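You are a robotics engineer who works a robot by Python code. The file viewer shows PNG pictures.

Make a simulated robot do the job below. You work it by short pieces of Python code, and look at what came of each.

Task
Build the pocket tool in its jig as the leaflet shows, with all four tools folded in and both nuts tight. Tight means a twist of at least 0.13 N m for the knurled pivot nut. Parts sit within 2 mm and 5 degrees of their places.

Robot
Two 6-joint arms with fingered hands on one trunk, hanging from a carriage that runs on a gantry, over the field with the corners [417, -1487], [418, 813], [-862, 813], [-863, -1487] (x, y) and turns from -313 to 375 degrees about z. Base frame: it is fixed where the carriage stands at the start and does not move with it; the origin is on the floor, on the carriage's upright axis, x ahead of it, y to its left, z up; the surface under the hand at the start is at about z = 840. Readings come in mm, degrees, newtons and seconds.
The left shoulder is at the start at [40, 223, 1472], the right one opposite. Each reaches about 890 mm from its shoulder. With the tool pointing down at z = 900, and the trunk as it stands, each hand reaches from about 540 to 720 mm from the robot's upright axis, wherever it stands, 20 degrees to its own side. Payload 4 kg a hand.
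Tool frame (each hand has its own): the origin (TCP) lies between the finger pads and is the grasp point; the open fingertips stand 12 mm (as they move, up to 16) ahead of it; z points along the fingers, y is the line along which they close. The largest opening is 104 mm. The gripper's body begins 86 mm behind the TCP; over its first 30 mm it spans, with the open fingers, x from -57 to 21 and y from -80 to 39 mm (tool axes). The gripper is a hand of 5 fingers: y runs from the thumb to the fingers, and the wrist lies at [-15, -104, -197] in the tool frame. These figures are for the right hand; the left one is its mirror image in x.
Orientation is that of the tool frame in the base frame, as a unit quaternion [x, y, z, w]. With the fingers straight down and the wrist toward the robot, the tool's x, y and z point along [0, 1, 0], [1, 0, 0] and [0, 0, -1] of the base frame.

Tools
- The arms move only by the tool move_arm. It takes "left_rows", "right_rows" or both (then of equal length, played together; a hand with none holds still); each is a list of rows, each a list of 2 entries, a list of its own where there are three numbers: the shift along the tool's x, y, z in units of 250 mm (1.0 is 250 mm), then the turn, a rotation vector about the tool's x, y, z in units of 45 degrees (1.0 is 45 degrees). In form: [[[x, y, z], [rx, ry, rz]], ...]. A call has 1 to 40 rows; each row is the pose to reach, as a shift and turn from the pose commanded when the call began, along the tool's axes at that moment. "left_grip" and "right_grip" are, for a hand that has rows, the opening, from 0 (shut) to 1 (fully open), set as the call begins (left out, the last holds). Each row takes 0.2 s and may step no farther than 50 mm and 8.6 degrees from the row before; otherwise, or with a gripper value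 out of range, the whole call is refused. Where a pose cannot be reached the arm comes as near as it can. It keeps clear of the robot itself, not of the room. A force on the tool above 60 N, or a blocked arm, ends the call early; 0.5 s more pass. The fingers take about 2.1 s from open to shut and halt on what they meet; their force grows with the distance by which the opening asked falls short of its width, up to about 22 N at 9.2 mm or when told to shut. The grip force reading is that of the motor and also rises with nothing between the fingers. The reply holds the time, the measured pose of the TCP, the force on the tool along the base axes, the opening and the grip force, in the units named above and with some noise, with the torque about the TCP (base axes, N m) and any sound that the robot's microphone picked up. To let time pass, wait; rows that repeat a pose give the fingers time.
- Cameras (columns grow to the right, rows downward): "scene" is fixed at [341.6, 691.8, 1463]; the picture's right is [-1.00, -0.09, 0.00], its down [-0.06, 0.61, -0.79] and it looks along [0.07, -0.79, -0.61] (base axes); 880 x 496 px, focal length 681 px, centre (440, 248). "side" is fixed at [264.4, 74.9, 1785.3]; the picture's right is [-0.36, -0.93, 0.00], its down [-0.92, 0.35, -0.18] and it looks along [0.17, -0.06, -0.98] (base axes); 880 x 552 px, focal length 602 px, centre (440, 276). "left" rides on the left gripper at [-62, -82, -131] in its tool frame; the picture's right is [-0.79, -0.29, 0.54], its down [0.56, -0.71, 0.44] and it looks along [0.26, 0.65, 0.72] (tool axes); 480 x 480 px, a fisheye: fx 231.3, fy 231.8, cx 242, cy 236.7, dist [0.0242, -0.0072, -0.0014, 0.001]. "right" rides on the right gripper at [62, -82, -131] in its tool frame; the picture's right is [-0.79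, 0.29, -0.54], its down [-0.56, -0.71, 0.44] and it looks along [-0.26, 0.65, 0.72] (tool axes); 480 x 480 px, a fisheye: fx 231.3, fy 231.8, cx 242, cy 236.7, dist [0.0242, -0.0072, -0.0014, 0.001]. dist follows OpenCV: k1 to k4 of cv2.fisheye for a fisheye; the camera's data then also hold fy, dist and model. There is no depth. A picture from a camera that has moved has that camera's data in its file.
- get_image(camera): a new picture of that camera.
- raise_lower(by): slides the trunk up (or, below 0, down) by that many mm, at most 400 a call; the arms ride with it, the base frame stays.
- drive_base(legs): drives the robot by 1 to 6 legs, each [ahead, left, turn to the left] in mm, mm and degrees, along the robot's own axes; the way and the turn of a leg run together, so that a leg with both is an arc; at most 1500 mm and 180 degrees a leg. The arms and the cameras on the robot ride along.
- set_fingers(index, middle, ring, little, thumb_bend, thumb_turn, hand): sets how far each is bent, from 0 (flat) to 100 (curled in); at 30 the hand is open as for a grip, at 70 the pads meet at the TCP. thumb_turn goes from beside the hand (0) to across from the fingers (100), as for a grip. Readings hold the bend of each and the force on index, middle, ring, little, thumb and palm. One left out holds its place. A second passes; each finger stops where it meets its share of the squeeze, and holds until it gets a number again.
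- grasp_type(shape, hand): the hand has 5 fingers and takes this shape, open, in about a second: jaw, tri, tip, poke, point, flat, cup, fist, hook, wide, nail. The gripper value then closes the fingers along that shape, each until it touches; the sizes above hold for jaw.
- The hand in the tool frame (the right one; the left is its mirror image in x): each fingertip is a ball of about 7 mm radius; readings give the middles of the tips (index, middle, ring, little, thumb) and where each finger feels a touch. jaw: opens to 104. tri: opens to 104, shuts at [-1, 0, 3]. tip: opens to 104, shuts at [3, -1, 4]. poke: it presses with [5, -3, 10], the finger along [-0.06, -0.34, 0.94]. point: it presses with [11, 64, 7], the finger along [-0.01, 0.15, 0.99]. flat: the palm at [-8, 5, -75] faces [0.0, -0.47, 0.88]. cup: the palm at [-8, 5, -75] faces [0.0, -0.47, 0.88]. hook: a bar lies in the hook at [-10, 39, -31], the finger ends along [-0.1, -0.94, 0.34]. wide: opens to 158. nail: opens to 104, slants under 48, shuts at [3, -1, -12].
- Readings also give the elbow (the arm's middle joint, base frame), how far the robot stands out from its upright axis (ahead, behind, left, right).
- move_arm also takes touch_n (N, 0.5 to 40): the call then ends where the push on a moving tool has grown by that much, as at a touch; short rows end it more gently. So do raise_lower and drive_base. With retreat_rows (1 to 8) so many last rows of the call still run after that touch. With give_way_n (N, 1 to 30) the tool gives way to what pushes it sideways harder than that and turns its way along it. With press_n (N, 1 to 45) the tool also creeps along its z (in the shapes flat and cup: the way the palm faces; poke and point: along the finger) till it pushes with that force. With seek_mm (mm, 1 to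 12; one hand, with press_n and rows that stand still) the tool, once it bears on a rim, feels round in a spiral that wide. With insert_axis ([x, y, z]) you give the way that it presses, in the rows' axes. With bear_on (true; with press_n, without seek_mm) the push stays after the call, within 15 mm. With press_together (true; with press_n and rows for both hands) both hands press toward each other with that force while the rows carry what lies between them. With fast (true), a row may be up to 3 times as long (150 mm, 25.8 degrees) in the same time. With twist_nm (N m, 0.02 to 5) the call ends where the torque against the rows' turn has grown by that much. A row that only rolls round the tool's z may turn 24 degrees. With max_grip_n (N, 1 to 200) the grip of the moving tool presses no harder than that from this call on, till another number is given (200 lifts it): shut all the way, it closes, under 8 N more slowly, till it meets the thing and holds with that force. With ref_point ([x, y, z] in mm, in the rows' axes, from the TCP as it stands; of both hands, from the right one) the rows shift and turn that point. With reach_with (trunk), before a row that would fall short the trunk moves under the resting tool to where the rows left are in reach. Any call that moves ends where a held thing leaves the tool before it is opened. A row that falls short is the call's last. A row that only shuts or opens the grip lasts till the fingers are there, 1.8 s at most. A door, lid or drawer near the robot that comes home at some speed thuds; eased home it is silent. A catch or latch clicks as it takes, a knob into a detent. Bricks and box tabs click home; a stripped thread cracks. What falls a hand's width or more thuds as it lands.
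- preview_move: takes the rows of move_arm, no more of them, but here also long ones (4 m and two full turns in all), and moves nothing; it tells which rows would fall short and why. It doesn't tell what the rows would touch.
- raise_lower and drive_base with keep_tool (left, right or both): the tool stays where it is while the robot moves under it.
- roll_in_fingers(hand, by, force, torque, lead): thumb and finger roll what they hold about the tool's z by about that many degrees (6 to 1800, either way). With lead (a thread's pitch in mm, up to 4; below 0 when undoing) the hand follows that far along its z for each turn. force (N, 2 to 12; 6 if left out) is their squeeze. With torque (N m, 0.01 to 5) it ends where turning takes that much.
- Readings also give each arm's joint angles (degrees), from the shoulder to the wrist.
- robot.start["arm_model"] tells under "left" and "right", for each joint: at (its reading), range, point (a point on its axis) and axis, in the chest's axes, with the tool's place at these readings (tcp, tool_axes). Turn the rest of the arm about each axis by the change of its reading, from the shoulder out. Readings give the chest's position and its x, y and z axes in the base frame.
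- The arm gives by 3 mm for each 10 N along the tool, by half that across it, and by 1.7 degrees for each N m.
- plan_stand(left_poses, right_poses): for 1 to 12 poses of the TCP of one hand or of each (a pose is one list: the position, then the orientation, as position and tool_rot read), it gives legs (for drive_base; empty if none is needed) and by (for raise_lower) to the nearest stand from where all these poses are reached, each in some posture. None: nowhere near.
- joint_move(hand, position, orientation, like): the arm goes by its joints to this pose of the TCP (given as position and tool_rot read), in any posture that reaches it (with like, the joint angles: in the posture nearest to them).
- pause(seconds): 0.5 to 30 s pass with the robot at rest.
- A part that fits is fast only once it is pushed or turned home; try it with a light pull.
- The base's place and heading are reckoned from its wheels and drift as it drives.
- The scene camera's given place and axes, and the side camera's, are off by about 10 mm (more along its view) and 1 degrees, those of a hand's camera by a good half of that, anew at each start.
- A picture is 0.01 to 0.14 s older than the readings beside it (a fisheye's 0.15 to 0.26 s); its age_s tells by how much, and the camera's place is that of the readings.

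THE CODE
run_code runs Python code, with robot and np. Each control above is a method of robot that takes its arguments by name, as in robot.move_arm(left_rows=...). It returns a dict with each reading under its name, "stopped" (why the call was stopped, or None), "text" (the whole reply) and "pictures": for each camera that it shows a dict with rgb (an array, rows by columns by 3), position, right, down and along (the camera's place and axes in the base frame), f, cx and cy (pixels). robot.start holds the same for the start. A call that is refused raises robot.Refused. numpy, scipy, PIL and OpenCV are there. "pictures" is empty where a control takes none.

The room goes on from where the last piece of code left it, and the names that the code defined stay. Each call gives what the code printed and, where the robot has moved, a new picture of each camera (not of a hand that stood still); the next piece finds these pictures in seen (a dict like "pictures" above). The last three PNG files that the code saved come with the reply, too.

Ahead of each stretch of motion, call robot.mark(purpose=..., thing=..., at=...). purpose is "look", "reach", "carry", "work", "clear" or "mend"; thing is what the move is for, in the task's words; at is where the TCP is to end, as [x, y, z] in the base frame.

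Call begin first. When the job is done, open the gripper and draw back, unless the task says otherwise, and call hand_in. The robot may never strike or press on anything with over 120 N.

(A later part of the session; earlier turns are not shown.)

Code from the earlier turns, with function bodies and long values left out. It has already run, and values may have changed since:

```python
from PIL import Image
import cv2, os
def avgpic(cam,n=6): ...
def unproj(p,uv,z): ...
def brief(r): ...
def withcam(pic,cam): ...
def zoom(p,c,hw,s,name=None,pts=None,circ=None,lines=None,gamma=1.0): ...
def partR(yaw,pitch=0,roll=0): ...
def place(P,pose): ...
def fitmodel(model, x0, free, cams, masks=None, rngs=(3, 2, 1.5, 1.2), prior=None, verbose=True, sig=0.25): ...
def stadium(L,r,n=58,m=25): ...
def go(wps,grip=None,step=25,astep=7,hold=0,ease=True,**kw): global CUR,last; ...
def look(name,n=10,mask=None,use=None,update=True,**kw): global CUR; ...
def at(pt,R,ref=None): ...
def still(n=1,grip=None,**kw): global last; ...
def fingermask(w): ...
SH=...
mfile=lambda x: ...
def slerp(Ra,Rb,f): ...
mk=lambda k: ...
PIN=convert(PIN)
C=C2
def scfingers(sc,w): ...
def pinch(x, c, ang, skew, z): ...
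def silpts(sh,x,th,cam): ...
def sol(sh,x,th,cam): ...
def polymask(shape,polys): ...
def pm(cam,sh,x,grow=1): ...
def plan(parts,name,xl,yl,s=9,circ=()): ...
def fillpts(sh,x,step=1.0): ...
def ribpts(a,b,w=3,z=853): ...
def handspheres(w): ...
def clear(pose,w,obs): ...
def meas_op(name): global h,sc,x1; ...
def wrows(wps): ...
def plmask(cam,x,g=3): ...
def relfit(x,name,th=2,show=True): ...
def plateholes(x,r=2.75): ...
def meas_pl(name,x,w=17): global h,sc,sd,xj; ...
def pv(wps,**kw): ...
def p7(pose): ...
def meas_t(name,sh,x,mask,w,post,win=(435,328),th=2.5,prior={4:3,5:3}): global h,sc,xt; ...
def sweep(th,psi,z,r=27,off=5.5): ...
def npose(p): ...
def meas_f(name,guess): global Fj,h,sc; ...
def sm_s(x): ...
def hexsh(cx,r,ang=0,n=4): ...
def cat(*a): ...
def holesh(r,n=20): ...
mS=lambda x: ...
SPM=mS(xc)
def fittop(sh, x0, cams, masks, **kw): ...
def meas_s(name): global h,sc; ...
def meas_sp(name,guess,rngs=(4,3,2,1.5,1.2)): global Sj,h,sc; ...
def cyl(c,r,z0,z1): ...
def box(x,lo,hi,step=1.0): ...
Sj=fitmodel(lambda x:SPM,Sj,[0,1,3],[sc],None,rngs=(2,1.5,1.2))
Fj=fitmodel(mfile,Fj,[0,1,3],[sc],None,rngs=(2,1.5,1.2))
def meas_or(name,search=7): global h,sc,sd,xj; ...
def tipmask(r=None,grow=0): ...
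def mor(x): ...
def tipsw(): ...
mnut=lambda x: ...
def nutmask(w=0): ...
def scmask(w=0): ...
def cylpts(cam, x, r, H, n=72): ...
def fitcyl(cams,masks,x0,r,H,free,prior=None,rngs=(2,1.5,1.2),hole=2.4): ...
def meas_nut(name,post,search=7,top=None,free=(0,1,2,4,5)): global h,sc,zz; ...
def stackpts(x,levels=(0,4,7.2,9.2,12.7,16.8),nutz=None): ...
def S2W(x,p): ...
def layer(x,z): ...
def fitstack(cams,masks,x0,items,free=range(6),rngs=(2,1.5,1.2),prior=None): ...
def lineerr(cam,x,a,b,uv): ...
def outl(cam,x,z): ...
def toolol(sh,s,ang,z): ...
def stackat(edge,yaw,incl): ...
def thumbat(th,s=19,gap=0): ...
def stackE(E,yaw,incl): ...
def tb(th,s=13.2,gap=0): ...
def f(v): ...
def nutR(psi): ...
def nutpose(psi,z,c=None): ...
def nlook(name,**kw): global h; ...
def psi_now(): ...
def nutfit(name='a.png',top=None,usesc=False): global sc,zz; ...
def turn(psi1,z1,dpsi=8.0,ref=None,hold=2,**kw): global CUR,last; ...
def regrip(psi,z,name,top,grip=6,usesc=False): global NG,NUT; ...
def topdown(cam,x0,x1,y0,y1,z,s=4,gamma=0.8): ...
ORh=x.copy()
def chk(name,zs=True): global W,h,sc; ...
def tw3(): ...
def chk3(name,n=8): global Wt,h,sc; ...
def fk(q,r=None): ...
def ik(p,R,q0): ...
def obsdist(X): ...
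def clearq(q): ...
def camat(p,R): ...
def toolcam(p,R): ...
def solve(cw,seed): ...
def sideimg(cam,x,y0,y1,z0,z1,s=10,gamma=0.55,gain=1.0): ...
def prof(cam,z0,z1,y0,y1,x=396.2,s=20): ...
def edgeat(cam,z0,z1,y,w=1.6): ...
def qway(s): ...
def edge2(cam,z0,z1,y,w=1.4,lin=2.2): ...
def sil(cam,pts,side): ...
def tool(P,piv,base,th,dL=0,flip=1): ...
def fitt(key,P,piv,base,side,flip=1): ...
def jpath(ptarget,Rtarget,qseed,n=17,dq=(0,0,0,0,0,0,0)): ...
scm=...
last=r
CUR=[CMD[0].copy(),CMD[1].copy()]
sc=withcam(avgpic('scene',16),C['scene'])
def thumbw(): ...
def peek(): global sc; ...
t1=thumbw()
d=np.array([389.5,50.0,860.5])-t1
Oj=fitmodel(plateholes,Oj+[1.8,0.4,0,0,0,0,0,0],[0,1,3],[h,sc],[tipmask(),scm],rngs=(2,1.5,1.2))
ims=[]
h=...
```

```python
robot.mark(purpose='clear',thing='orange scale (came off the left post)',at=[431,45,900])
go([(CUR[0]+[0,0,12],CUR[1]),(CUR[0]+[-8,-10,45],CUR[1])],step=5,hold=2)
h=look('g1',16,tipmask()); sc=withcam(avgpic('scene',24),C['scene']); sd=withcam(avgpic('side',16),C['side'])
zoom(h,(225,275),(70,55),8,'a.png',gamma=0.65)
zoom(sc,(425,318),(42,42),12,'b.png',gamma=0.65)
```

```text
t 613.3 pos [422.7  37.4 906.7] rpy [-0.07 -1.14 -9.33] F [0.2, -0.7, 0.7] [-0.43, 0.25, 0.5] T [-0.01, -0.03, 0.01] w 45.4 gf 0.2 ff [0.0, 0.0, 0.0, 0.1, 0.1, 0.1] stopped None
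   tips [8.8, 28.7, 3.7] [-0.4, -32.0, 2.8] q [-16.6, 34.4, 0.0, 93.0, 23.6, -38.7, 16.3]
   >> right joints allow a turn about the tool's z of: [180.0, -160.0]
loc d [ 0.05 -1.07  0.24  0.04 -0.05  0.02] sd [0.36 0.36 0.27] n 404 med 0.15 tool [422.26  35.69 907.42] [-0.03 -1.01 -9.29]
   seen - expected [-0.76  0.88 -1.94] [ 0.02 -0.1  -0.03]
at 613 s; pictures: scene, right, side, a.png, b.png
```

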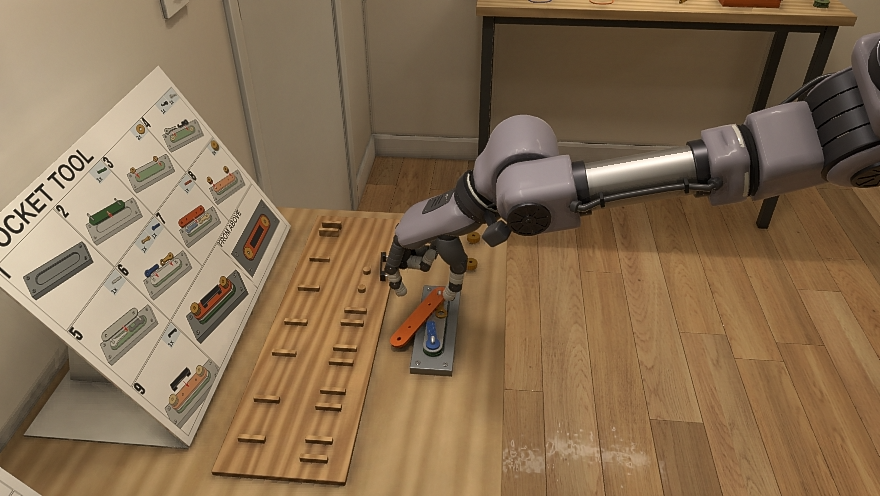

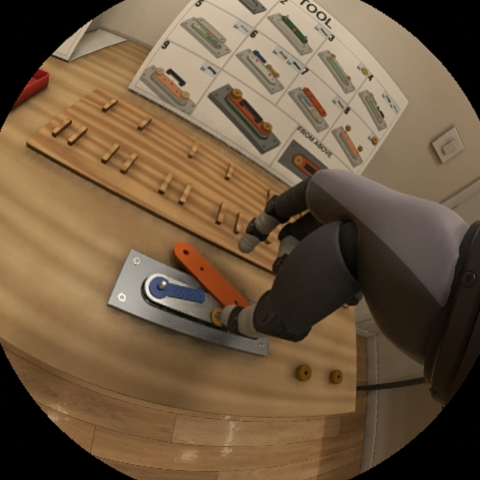

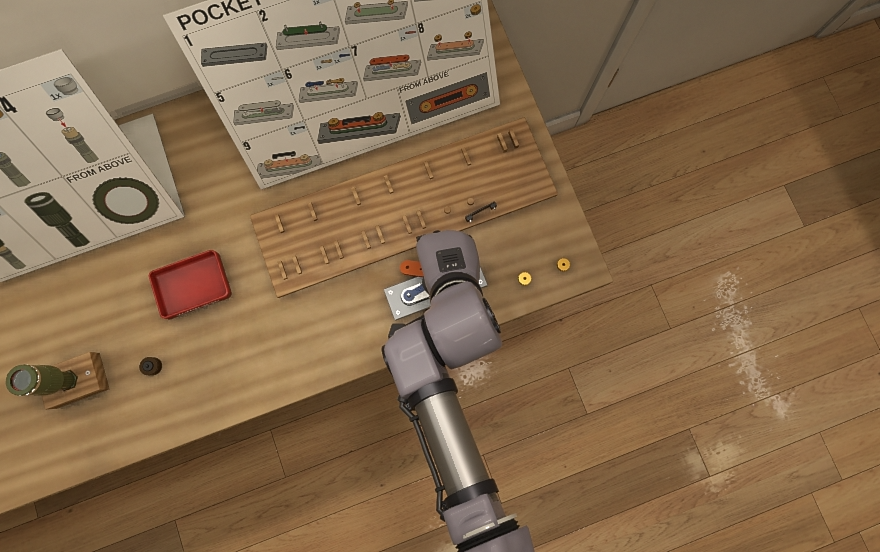

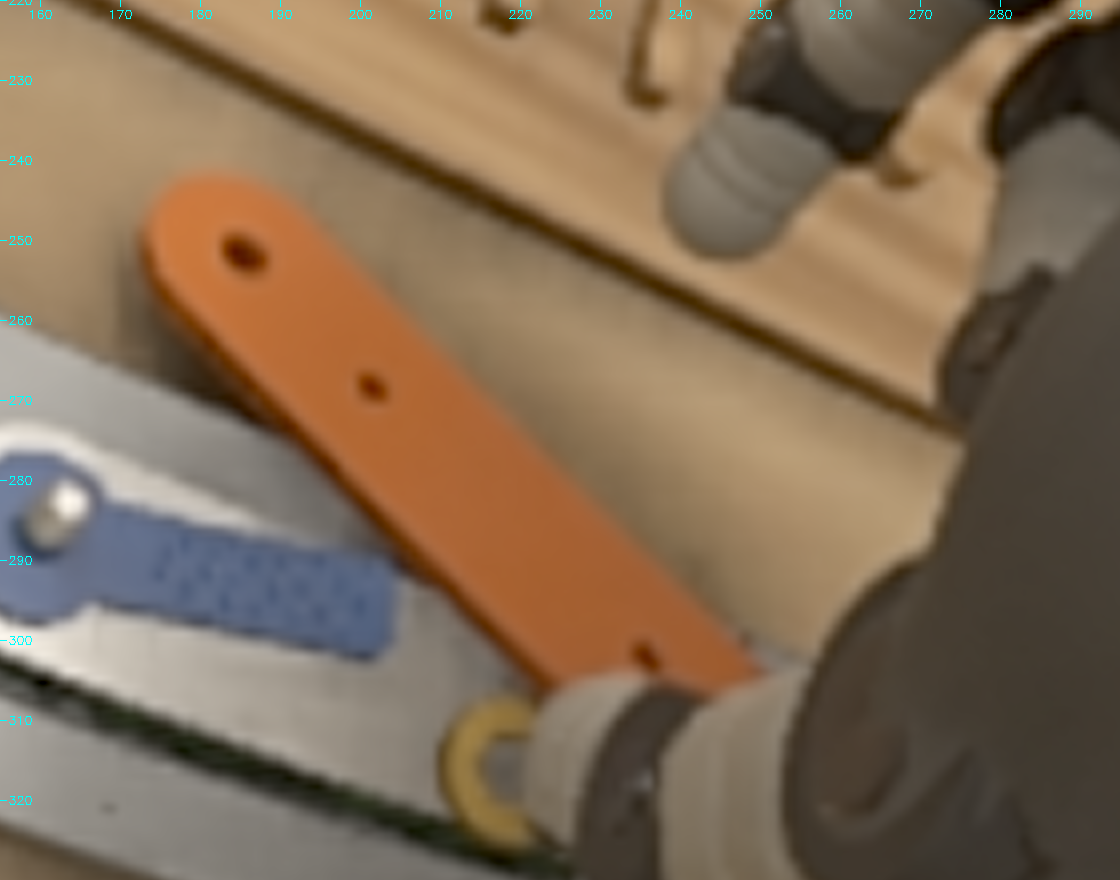

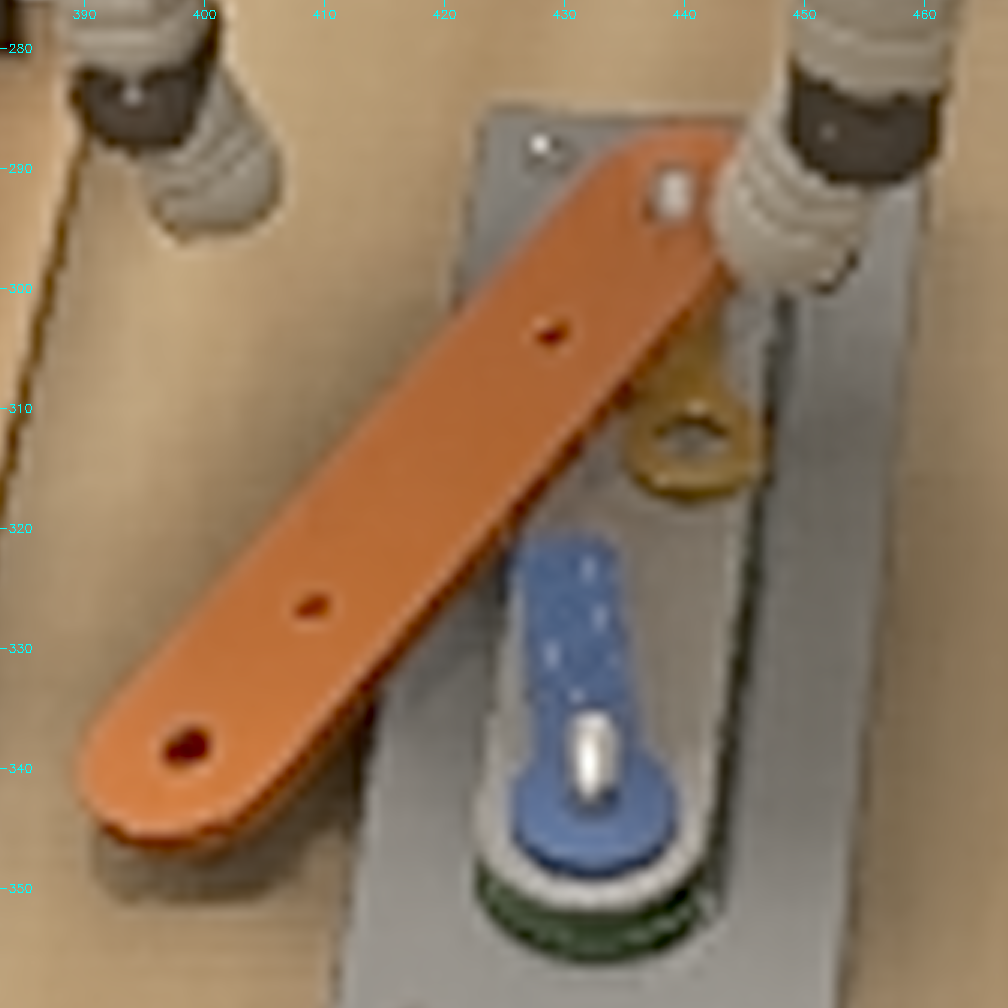

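```python
print(Fj,Sj,ORh)
PRx=np.array([409.15,-1.9]); e=unproj(sc,np.array([398.5,338.]),858); print(e, unproj(h,np.array([185.5,251.5]),858))
yaw=np.degrees(np.arctan2(e[1]-PRx[1],e[0]-PRx[0])); x0=np.r_[(PRx+e[:2])/2,862,yaw,-5,0,88.14,11.96]
scm=polymask((496,880),[[(380,260),(480,260),(480,285),(380,285)],[(441,285),(480,285),(480,303),(441,303)]])
sdm=polymask((552,880),[[(414,225),(500,225),(500,340),(424,340),(416,280)]])
Ox=fitmodel(mor,x0,range(6),[h,sc,sd],[tipmask(),scm,sdm],rngs=(5,4,3,2,1.5,1.2))
print(place(np.array([[-44,0],[44,0],[0,0]]),Ox))
Fj=fitmodel(mfile,np.r_[409,86,860.6,-81,Fj[4:]],[0,1,3],[h,sc],[tipmask(),scm],rngs=(4,3,2,1.5,1.2))
Sj=fitmodel(lambda x:SPM,np.r_[409.1,-1.9,860.6,99,Sj[4:]],[3],[h,sc],[tipmask(),scm],rngs=(3,2,1.5,1.2))
zoom(h,(205,285),(70,55),8,'a.png',gamma=0.65,lines=[place(mor(Ox)[0],Ox),place(mfile(Fj)[0],Fj),place(SPM[0],Sj)])
zoom(sc,(425,318),(42,42),12,'b.png',gamma=0.65,lines=[place(mor(Ox)[0],Ox),place(mfile(Fj)[0],Fj),place(SPM[0],Sj)])
```

```text
[406.95  85.87 860.76 -89.56   0.     0.  ] [406.92  -2.48 860.64  88.34   0.     0.  ] [409.59  41.17 864.46  90.6    0.     0.    88.14  11.96]
[452.8   78.64 858.  ] [450.11  74.35 858.  ]
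fit [431.58  35.54 859.57  59.13 -10.67  10.28  88.14  11.96] sd [0.08 0.12 0.18 0.18 0.26 0.24] [(152, 0.09), (218, 0.12), (61, 0.12)]
[[409.39  -1.58 867.72]
 [453.76  72.65 851.42]
 [431.58  35.54 859.57]]
fit [408.42  86.05 860.6  -79.35   0.     0.  ] sd [0.08 0.09 0.23] [(104, 0.3), (104, 0.26)]
fit [409.1   -1.9  860.6  100.39   0.     0.  ] sd [0.18] [(26, 0.38), (103, 0.39)]
at 613 s; pictures: a.png, b.png
```

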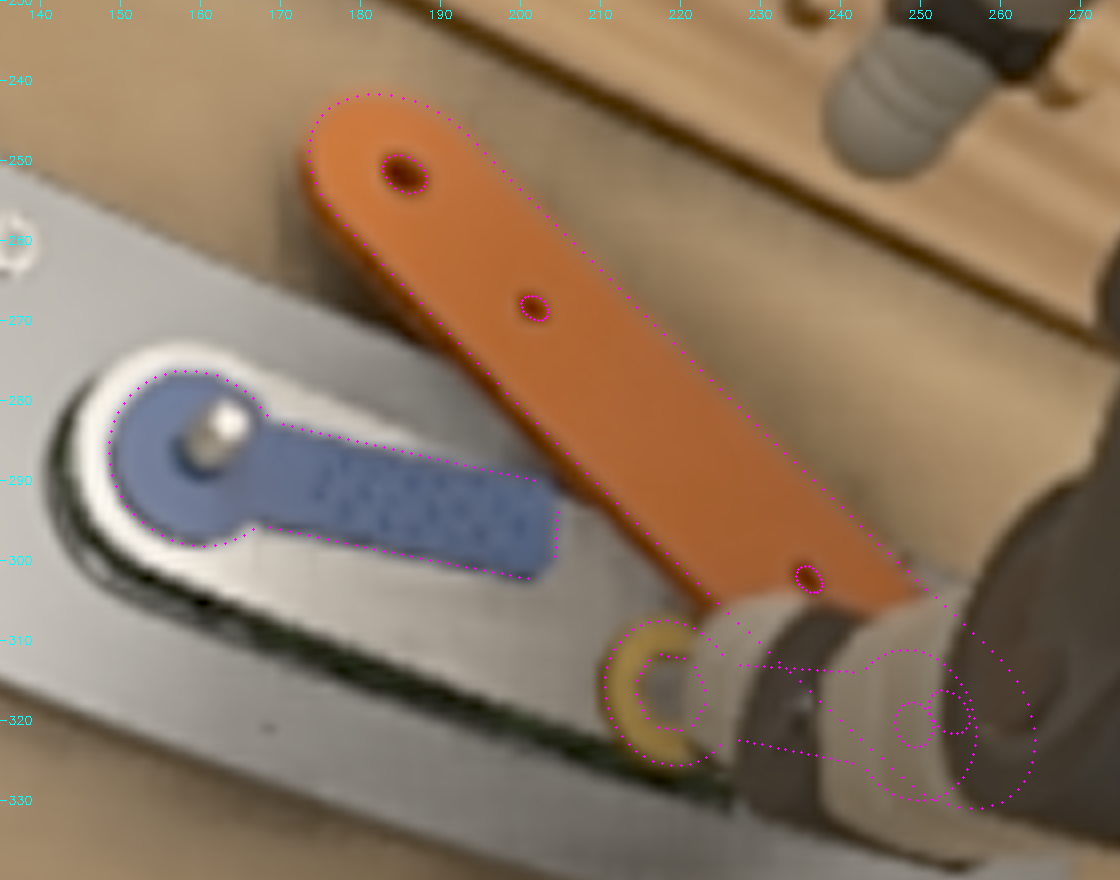

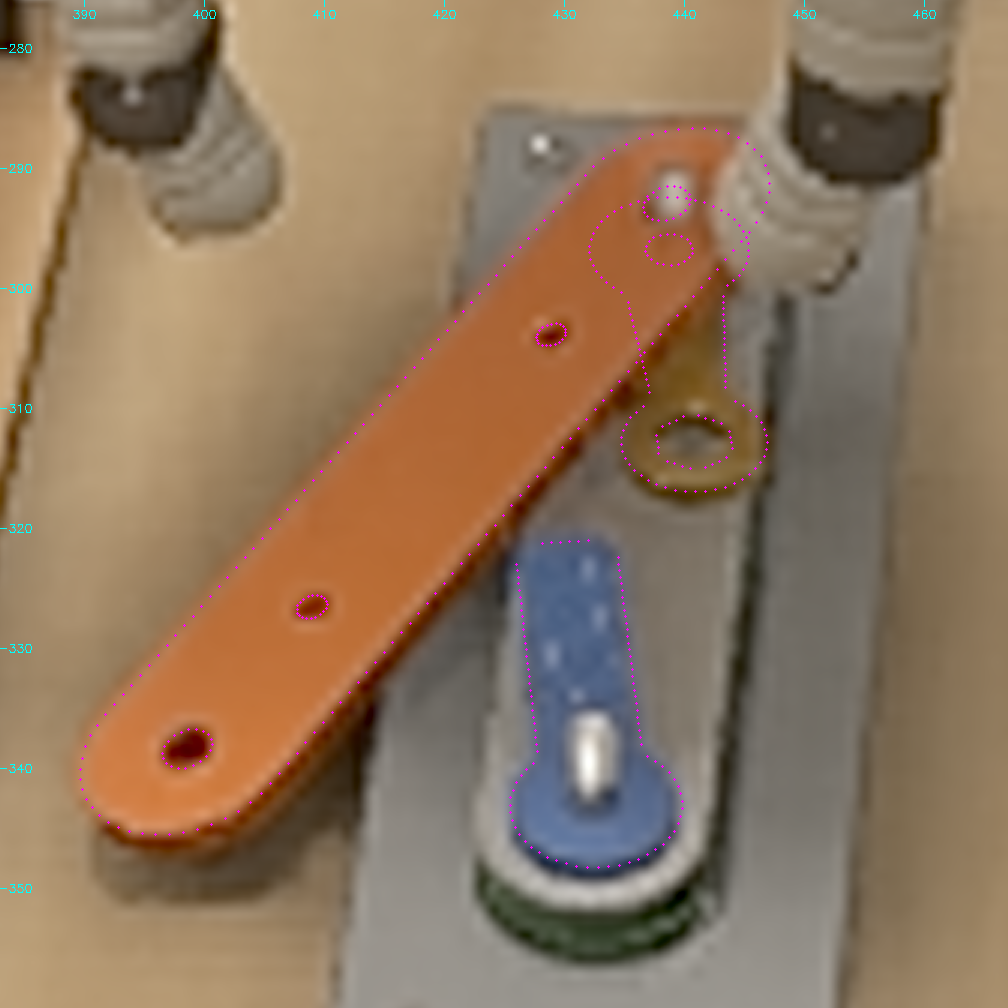

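```python
from matplotlib.path import Path
def hullpts(P,x,step=0.7):
    g=np.stack(np.meshgrid(np.arange(-60,60,step),np.arange(-13,13,step)),-1).reshape(-1,2)
    H=cv2.convexHull((np.asarray(P)*100).astype(np.int32)); ins=np.array([cv2.pointPolygonTest(H,(float(a*100),float(b*100)),False)>=0 for a,b in g])
    return place(g[ins],x)
Lx=np.r_[408.75,42.1,857.3,90.4,0,0,88,12]
OBS={'file':hullpts(SH['file'][0],Fj),'spanner':hullpts(SH['spanner'][0],Sj),'liner':hullpts(stadium(88,12)[0],Lx),'postL':cyl(Fj[:2],2.5,860,872.5),'postR':cyl(Sj[:2],2.5,860,872.5),'jig':box(np.r_[408.06,41.87,850.3,90,0,0],(-78,-25.6,0),(78,25.6,0))}
for c in (-14,-10,-6,0,10,20):
    tg=pinch(Ox,(c,2.0),-90,9.5,-2.8); pose=at(tg[0],tg[1]); print(c,tg[0],clear(pose,30,OBS),pv([pose])[:60])
```

```text
-14 [422.17  24.61 859.81] {('thumb', 'spanner'): 3.4, ('tnail', 'spanner'): 2.4} every row is in reach
-10 [424.19  27.99 859.07] {('thumb', 'spanner'): 3.6, ('tnail', 'spanner'): 2.6} every row is in reach
-6 [426.21  31.36 858.33] {('thumb', 'file'): 2.6, ('tnail', 'liner'): 3.4} every row is in reach
0 [429.23  36.42 857.22] {('thumb', 'file'): 0.7, ('tnail', 'file'): -1.1, ('tnail', 'liner'): 2.2} every row is in reach
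10 [434.27  44.86 855.36] {('thumb', 'file'): -1.1, ('thumb', 'liner'): 2.2, ('thumbprox', 'file'): 1.9, ('tnail', 'file'): -2.3, ('tnail', 'liner'): 1.0} every row is in reach
20 [439.31  53.29 853.51] {('thumb', 'file'): -2.3, ('thumb', 'liner'): 0.6, ('thumb', 'postL'): -2.9, ('thumbprox', 'file'): -0.3, ('thumbprox', 'liner'): 3.0, ('thumbprox', 'postL'): -3.9, ('tnail', 'file'): -2.4, ('tnail', 'liner'): 0.9} every row is in reach
at 613 s; pictures: scene, side
```

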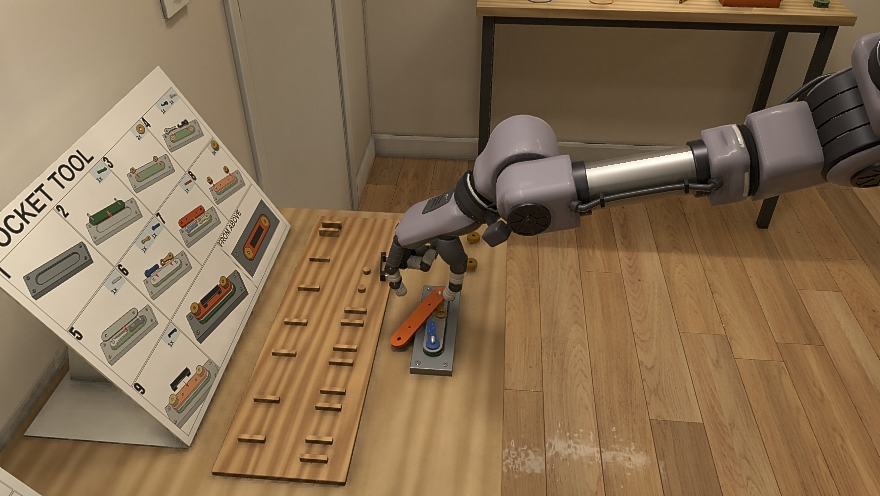

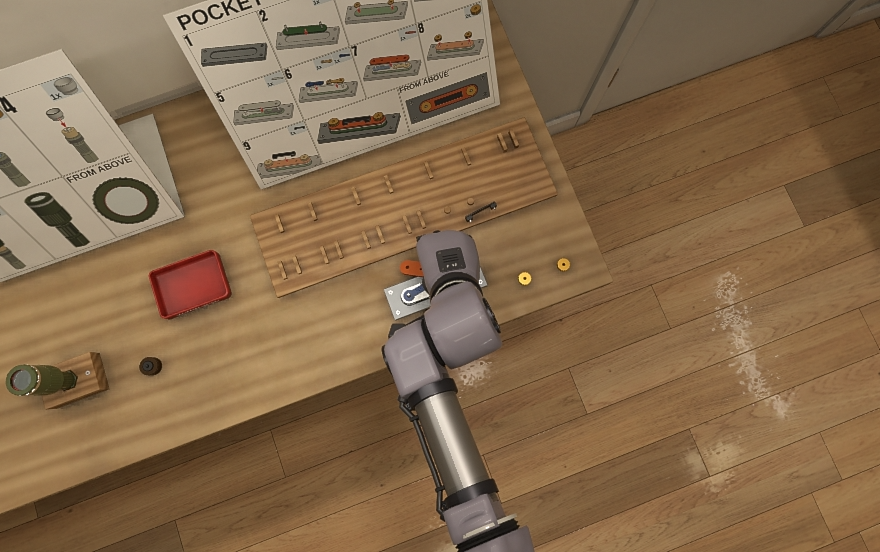

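```python
tg=pinch(Ox,(-8,1.2),-90,9.5,-2.9); pose=at(tg[0],tg[1]); nrm=partR(*Ox[3:6])[:,2]
robot.mark(purpose='mend',thing='orange scale (lift it off the right post)',at=pose[0].round().tolist())
last=robot.grasp_type(shape='nail',hand='right'); brief(last)
go([(pose[0]+nrm*28,slerp(CUR[1],pose[1],0.85)),(pose[0]+nrm*9,pose[1])],step=6,astep=4,grip=32/104,hold=2)
h=look('g2',10,fingermask(32)); sc=withcam(avgpic('scene',12),C['scene']); print('PIN',CUR[0]+CUR[1]@PIN,'want',tg[0]+nrm*9)
O2=fitmodel(mor,Ox,[0,1,2,3],[h,sc],[fingermask(32),scfingers(sc,32)],rngs=(2,1.5,1.2))
zoom(h,(240,275),(70,55),8,'a.png',gamma=0.65,lines=[place(mor(O2)[0],O2)],pts=[tg[0]])
zoom(sc,(425,312),(42,42),12,'b.png',gamma=0.65,lines=[place(mor(O2)[0],O2)],pts=[tg[0]])
```

```text
t 614.2 pos [422.9  37.4 906.7] rpy [-0.06 -1.31 -9.33] F [0.1, 0.0, 0.2]  T [0.04, 0.02, 0.01] w 96.3 gf 0.1 ff [0.0, 0.0, 0.1, 0.0, 0.0, 0.0] stopped None
   tips [10.9, 57.1, 2.6] [-0.5, -59.6, 2.0] q [-16.5, 34.4, 0.0, 93.0, 23.6, -38.7, 16.3]
t 617.2 pos [426.   24.3 863.8] rpy [-12.     8.14 -41.91] F [-0.2, -1.1, 0.4] [-0.29, -0.28, -0.32] T [-0.01, 0.02, -0.02] w 31.3 gf 0.0 ff [0.1, 0.0, 0.1, 0.0, 0.1, 0.1] stopped None
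   tips [7.1, 21.9, -12.1] [0.6, -23.6, -13.3] q [-0.4, 19.7, 0.0, 75.2, -8.7, -60.3, 42.6]
   >> right joints allow a turn about the tool's z of: [80.0, -100.0]
loc d [-0.86  0.    0.66  0.02 -0.07 -0.09] sd [0.25 0.24 0.16] n 329 med 0.26 tool [425.09  24.3  864.88] [-12.17   8.26 -42.01]
   seen - expected [-0.19  0.19  0.67] [ 0.18 -0.07  0.18]
PIN [427.84  30.02 867.85] want [428.06  29.82 867.16]
fit [431.74  35.3  859.62  59.18 -10.67  10.28  88.14  11.96] sd [0.04 0.11 0.16 0.07] [(169, 0.17), (199, 0.11)]
at 617 s; pictures: scene, right, side, a.png, b.png
```

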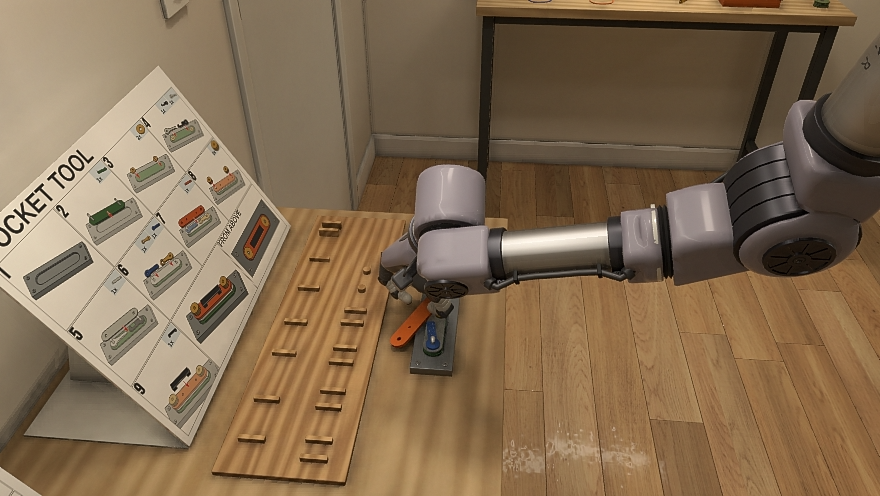

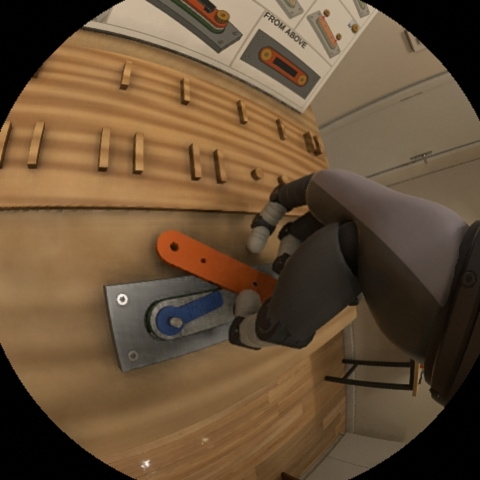

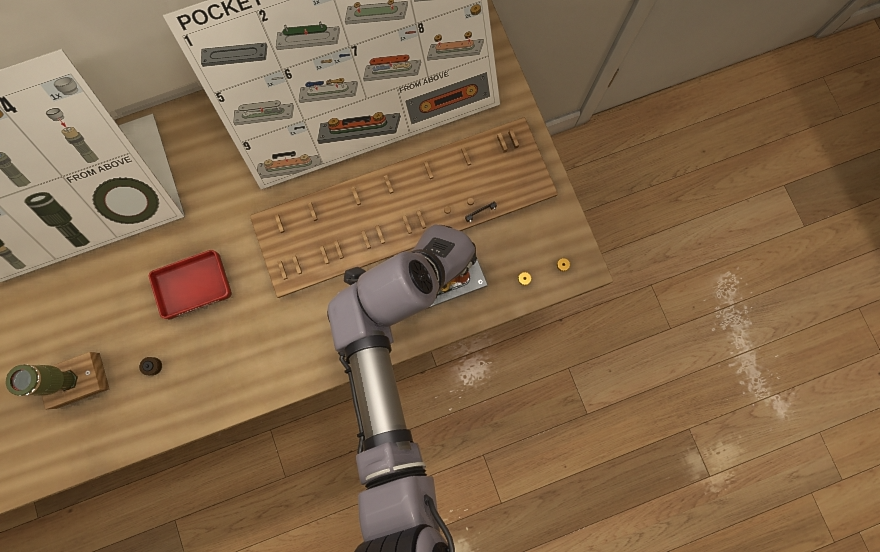

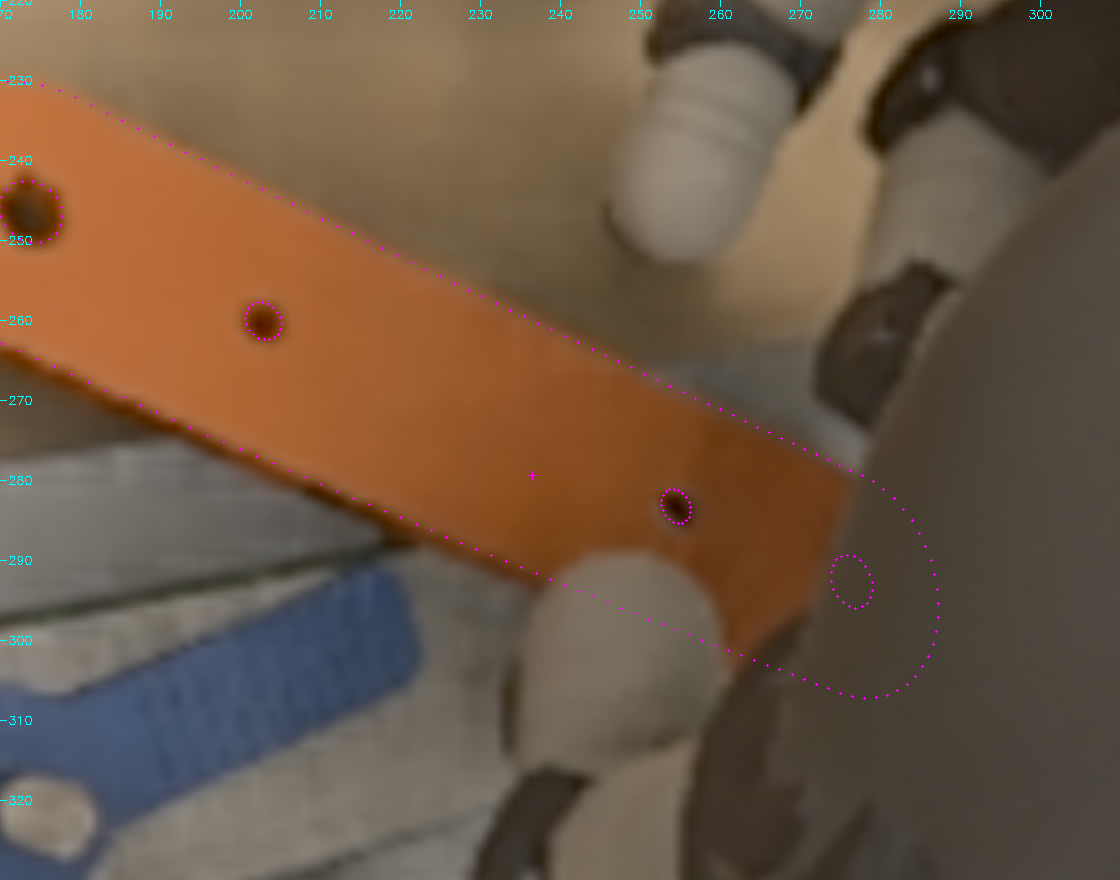

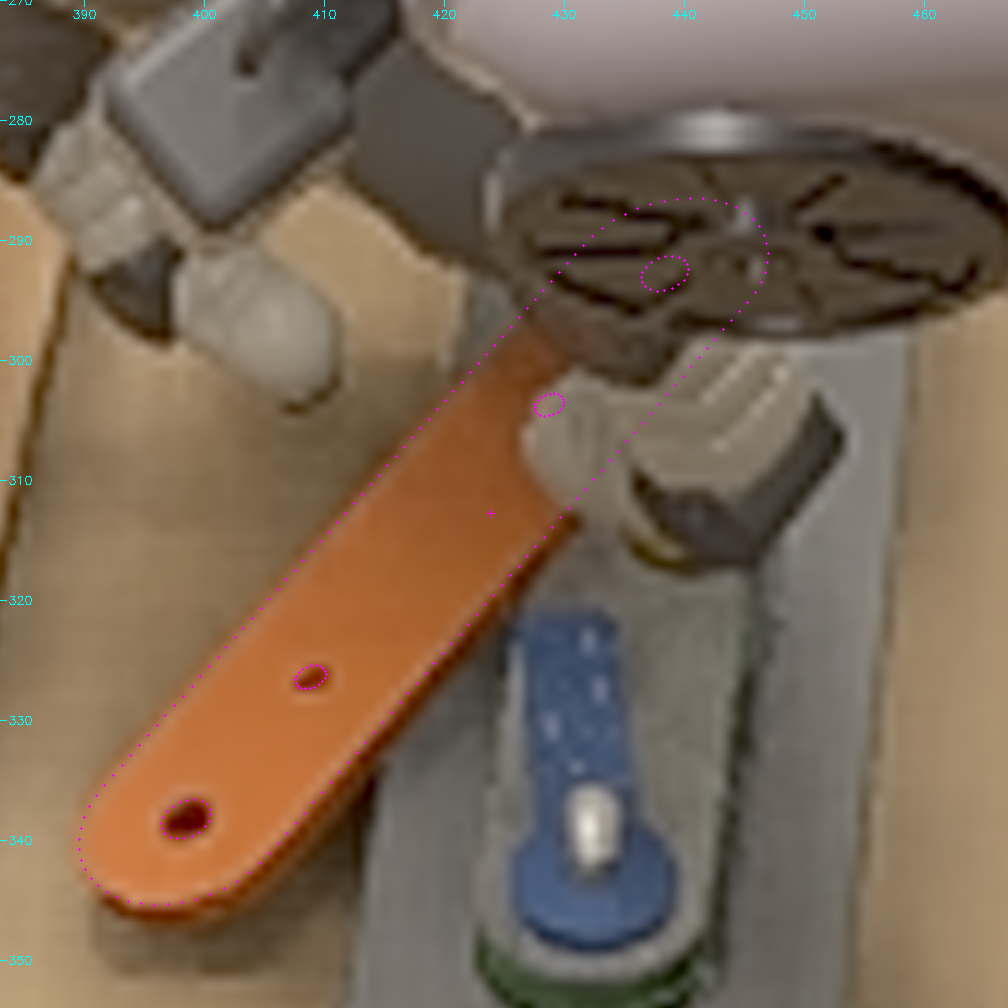

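```python
tg=pinch(O2,(-8,1.2),-90,9.5,-3.0); pose=at(tg[0],tg[1])
go([pose],step=2.5,hold=2,touch_n=2)
h=look('g3',6,fingermask(32)); print('PIN',CUR[0]+CUR[1]@PIN,'want',tg[0]); CMD=[CUR[0].copy(),CUR[1].copy()]
still(4,grip=13/104,max_grip_n=6)
h=look('g4',8,fingermask(19)); sc=withcam(avgpic('scene',12),C['scene']); print('PIN',CUR[0]+CUR[1]@PIN)
O3=fitmodel(mor,O2,range(6),[h,sc],[fingermask(19),scfingers(sc,19)],rngs=(3,2,1.5,1.2))
zoom(h,(240,275),(70,55),8,'a.png',gamma=0.65,lines=[place(mor(O3)[0],O3)],pts=[tg[0]])
zoom(sc,(425,312),(42,42),12,'b.png',gamma=0.65,lines=[place(mor(O3)[0],O3)],pts=[tg[0]])
```

```text
t 618.9 pos [424.3  24.5 855.6] rpy [-11.85   8.2  -41.91] F [-1.1, 0.1, 0.4] [-0.04, 0.4, 0.04] T [-0.03, -0.01, -0.03] w 31.3 gf 0.0 ff [0.0, 0.1, 0.0, 0.0, 0.0, 0.1] stopped None
   tips [7.1, 21.9, -12.1] [0.6, -23.6, -13.3] q [-0.2, 19.3, 0.0, 73.2, -9.2, -58.6, 42.9]
   >> right joints allow a turn about the tool's z of: [80.0, -100.0]
loc d [ 0.46 -0.24  0.05 -0.01 -0.14 -0.12] sd [0.23 0.22 0.15] n 308 med 0.24 tool [423.86  24.06 855.99] [-12.15   8.2  -42.01]
   seen - expected [0.65 0.78 0.53] [ 0.15 -0.12  0.13]
PIN [426.61  29.77 858.96] want [425.98  28.99 858.41]
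t 620.6 pos [424.3  24.4 855.9] rpy [-12.     8.14 -41.91] F [0.3, 0.4, 0.8] [-0.06, -0.04, 0.18] T [0.01, 0.03, -0.02] w 12.4 gf 0.1 ff [0.1, 0.0, 0.0, 0.0, 0.0, 0.1] stopped stopped in row 3 (right hand): the held thing left the tool; the commanded pose is now the measured one
   tips [7.0, 11.5, -12.4] [2.1, -13.5, -14.2] q [-0.2, 19.3, 0.0, 73.3, -9.2, -58.7, 42.9]
   >> right joints allow a turn about the tool's z of: [80.0, -100.0]
   >> stopped in row 3 (right hand): the held thing left the tool; the commanded pose is now the measured one
   touch None
loc d [ 0.5  -0.27 -0.07 -0.03 -0.14 -0.09] sd [0.23 0.22 0.15] n 317 med 0.24 tool [423.9   23.97 856.32] [-12.17   8.21 -41.98]
   seen - expected [ 0.04 -0.09  0.33] [-0.01  0.02  0.03]
PIN [426.64  29.69 859.29]
fit [433.94  36.81 861.95  55.53  -8.8    8.73  88.14  11.96] sd [0.07 0.21 0.24 0.17 0.26 0.39] [(87, 0.59), (185, 0.13)]
at 622 s; pictures: scene, right, side, a.png, b.png
```

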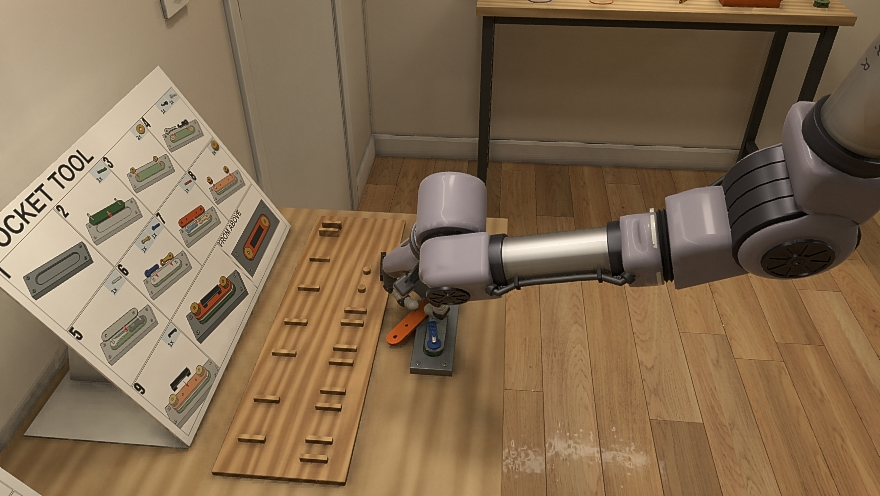

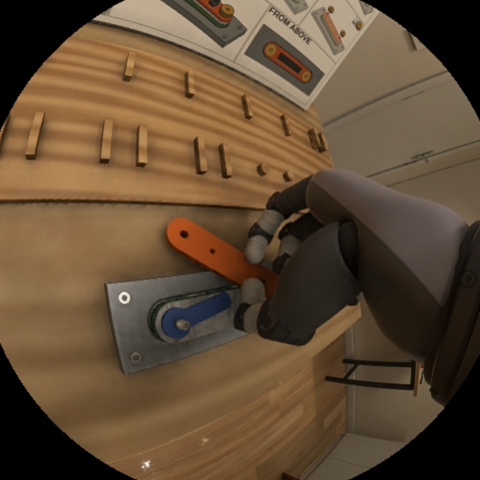

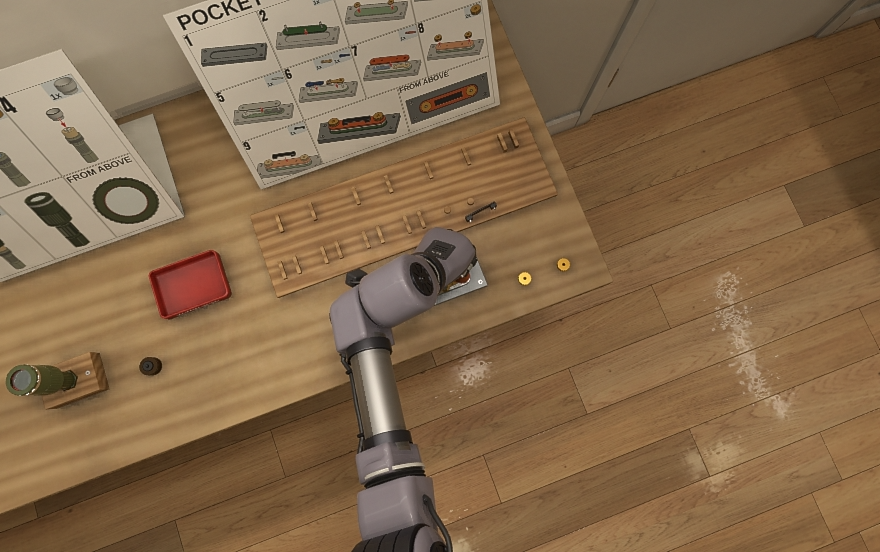

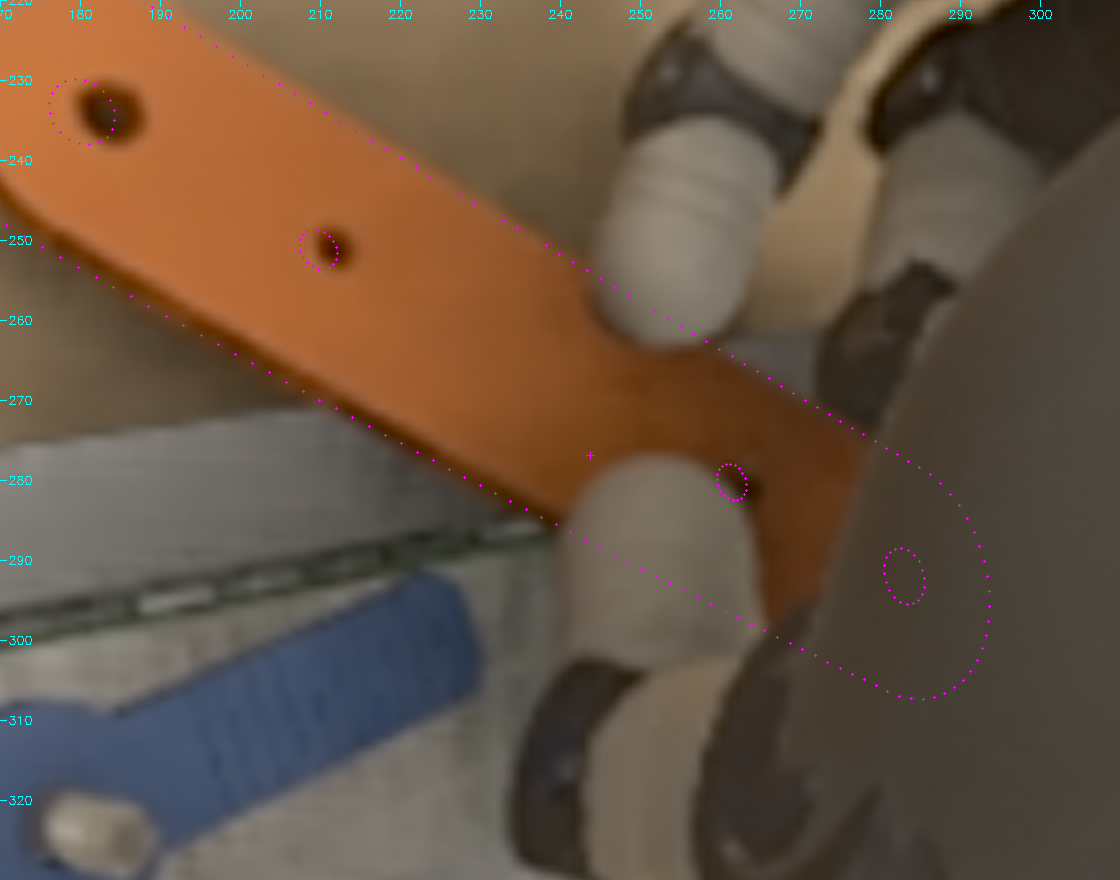

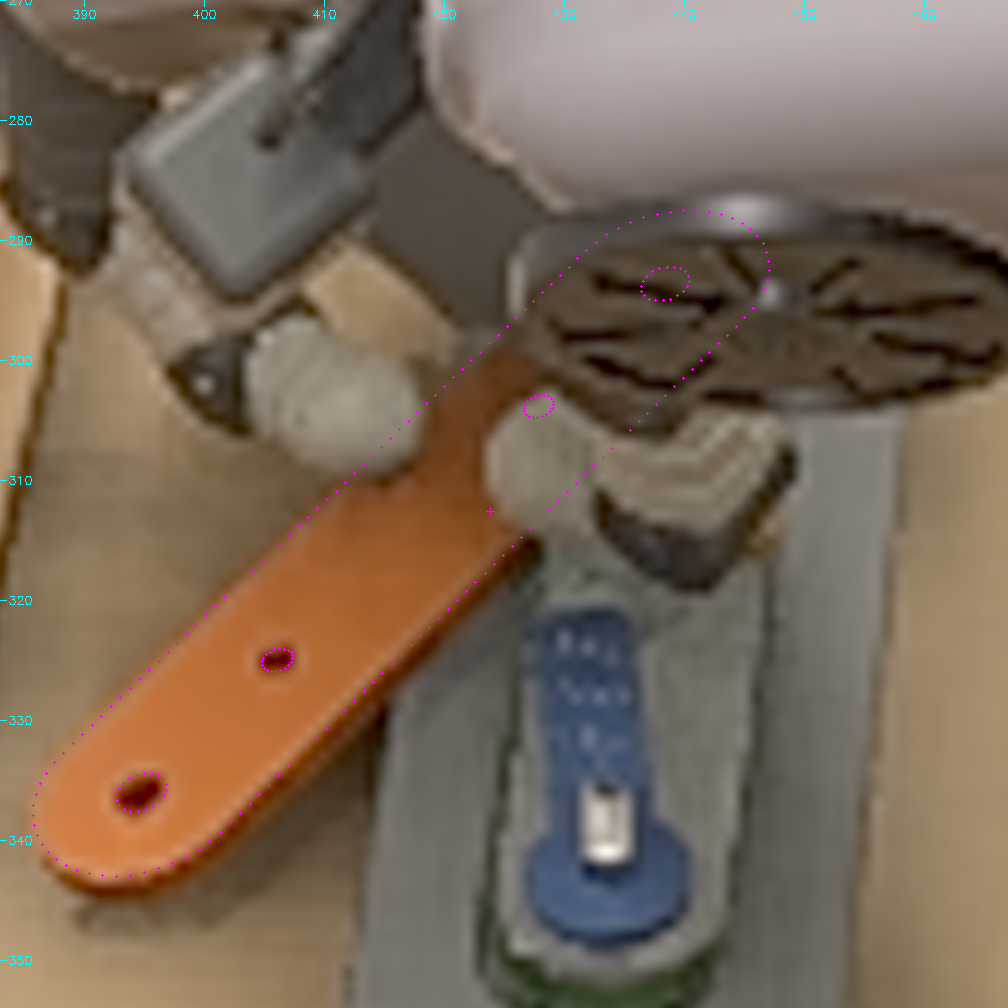

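```python
go([(CUR[0]+nrm*10,CUR[1])],step=4,grip=34/104,hold=2)
h=look('g5',12,fingermask(34)); sc=withcam(avgpic('scene',16),C['scene']); sd=withcam(avgpic('side',12),C['side'])
e1=unproj(sc,np.array([394.6,336.]),850); x0=O3.copy(); x0[2]=858; x0[4]=-12; x0[5]=12; x0[3]=55; x0[:2]=[433,33]
scm=polymask((496,880),[[(380,240),(480,240),(480,300),(380,300)],[(424,296),(452,296),(452,318),(424,316)],[(390,290),(416,290),(416,305),(400,305)]])
O3=fitmodel(mor,x0,range(6),[h,sc],[fingermask(34),scm],rngs=(5,4,3,2,1.5,1.2)); print(place(np.array([[-44,0],[44,0]]),O3))
Fj=fitmodel(mfile,Fj,[0,1,3],[h,sc],[fingermask(34),scm],rngs=(3,2,1.5,1.2))
zoom(h,(225,280),(80,65),7,'a.png',gamma=0.65,lines=[place(mor(O3)[0],O3),place(mfile(Fj)[0],Fj)])
zoom(sc,(422,318),(42,42),12,'b.png',gamma=0.65,lines=[place(mor(O3)[0],O3),place(mfile(Fj)[0],Fj)])
```

```text
t 623.2 pos [426.7  25.1 865. ] rpy [-12.     8.14 -41.91] F [0.7, -0.5, -0.1] [0.0, -0.2, -0.06] T [0.02, 0.0, 0.0] w 34.4 gf 0.1 ff [0.0, 0.0, 0.0, 0.0, 0.0, 0.1] stopped None
   tips [7.8, 22.4, -11.8] [-0.5, -25.4, -13.0] q [-0.4, 19.6, 0.0, 75.3, -8.7, -60.4, 42.5]
   >> right joints allow a turn about the tool's z of: [80.0, -100.0]
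loc d [-0.98 -0.09 -0.43 -0.01 -0.06 -0.04] sd [0.26 0.24 0.17] n 333 med 0.29 tool [425.82  24.85 865.09] [-12.2    8.25 -42.08]
   seen - expected [-0.54  0.23 -0.89] [-0.    0.05 -0.09]
fit [434.13  32.02 858.12  52.78 -11.98   7.39  88.14  11.96] sd [0.06 0.13 0.2  0.18 0.32 0.29] [(169, 0.11), (136, 0.06)]
[[408.09  -2.25 867.25]
 [460.16  66.29 848.99]]
fit [406.99  85.21 860.6  -79.53   0.     0.  ] sd [0.06 0.07 0.17] [(104, 0.22), (104, 0.13)]
at 623 s; pictures: scene, right, side, a.png, b.png
```

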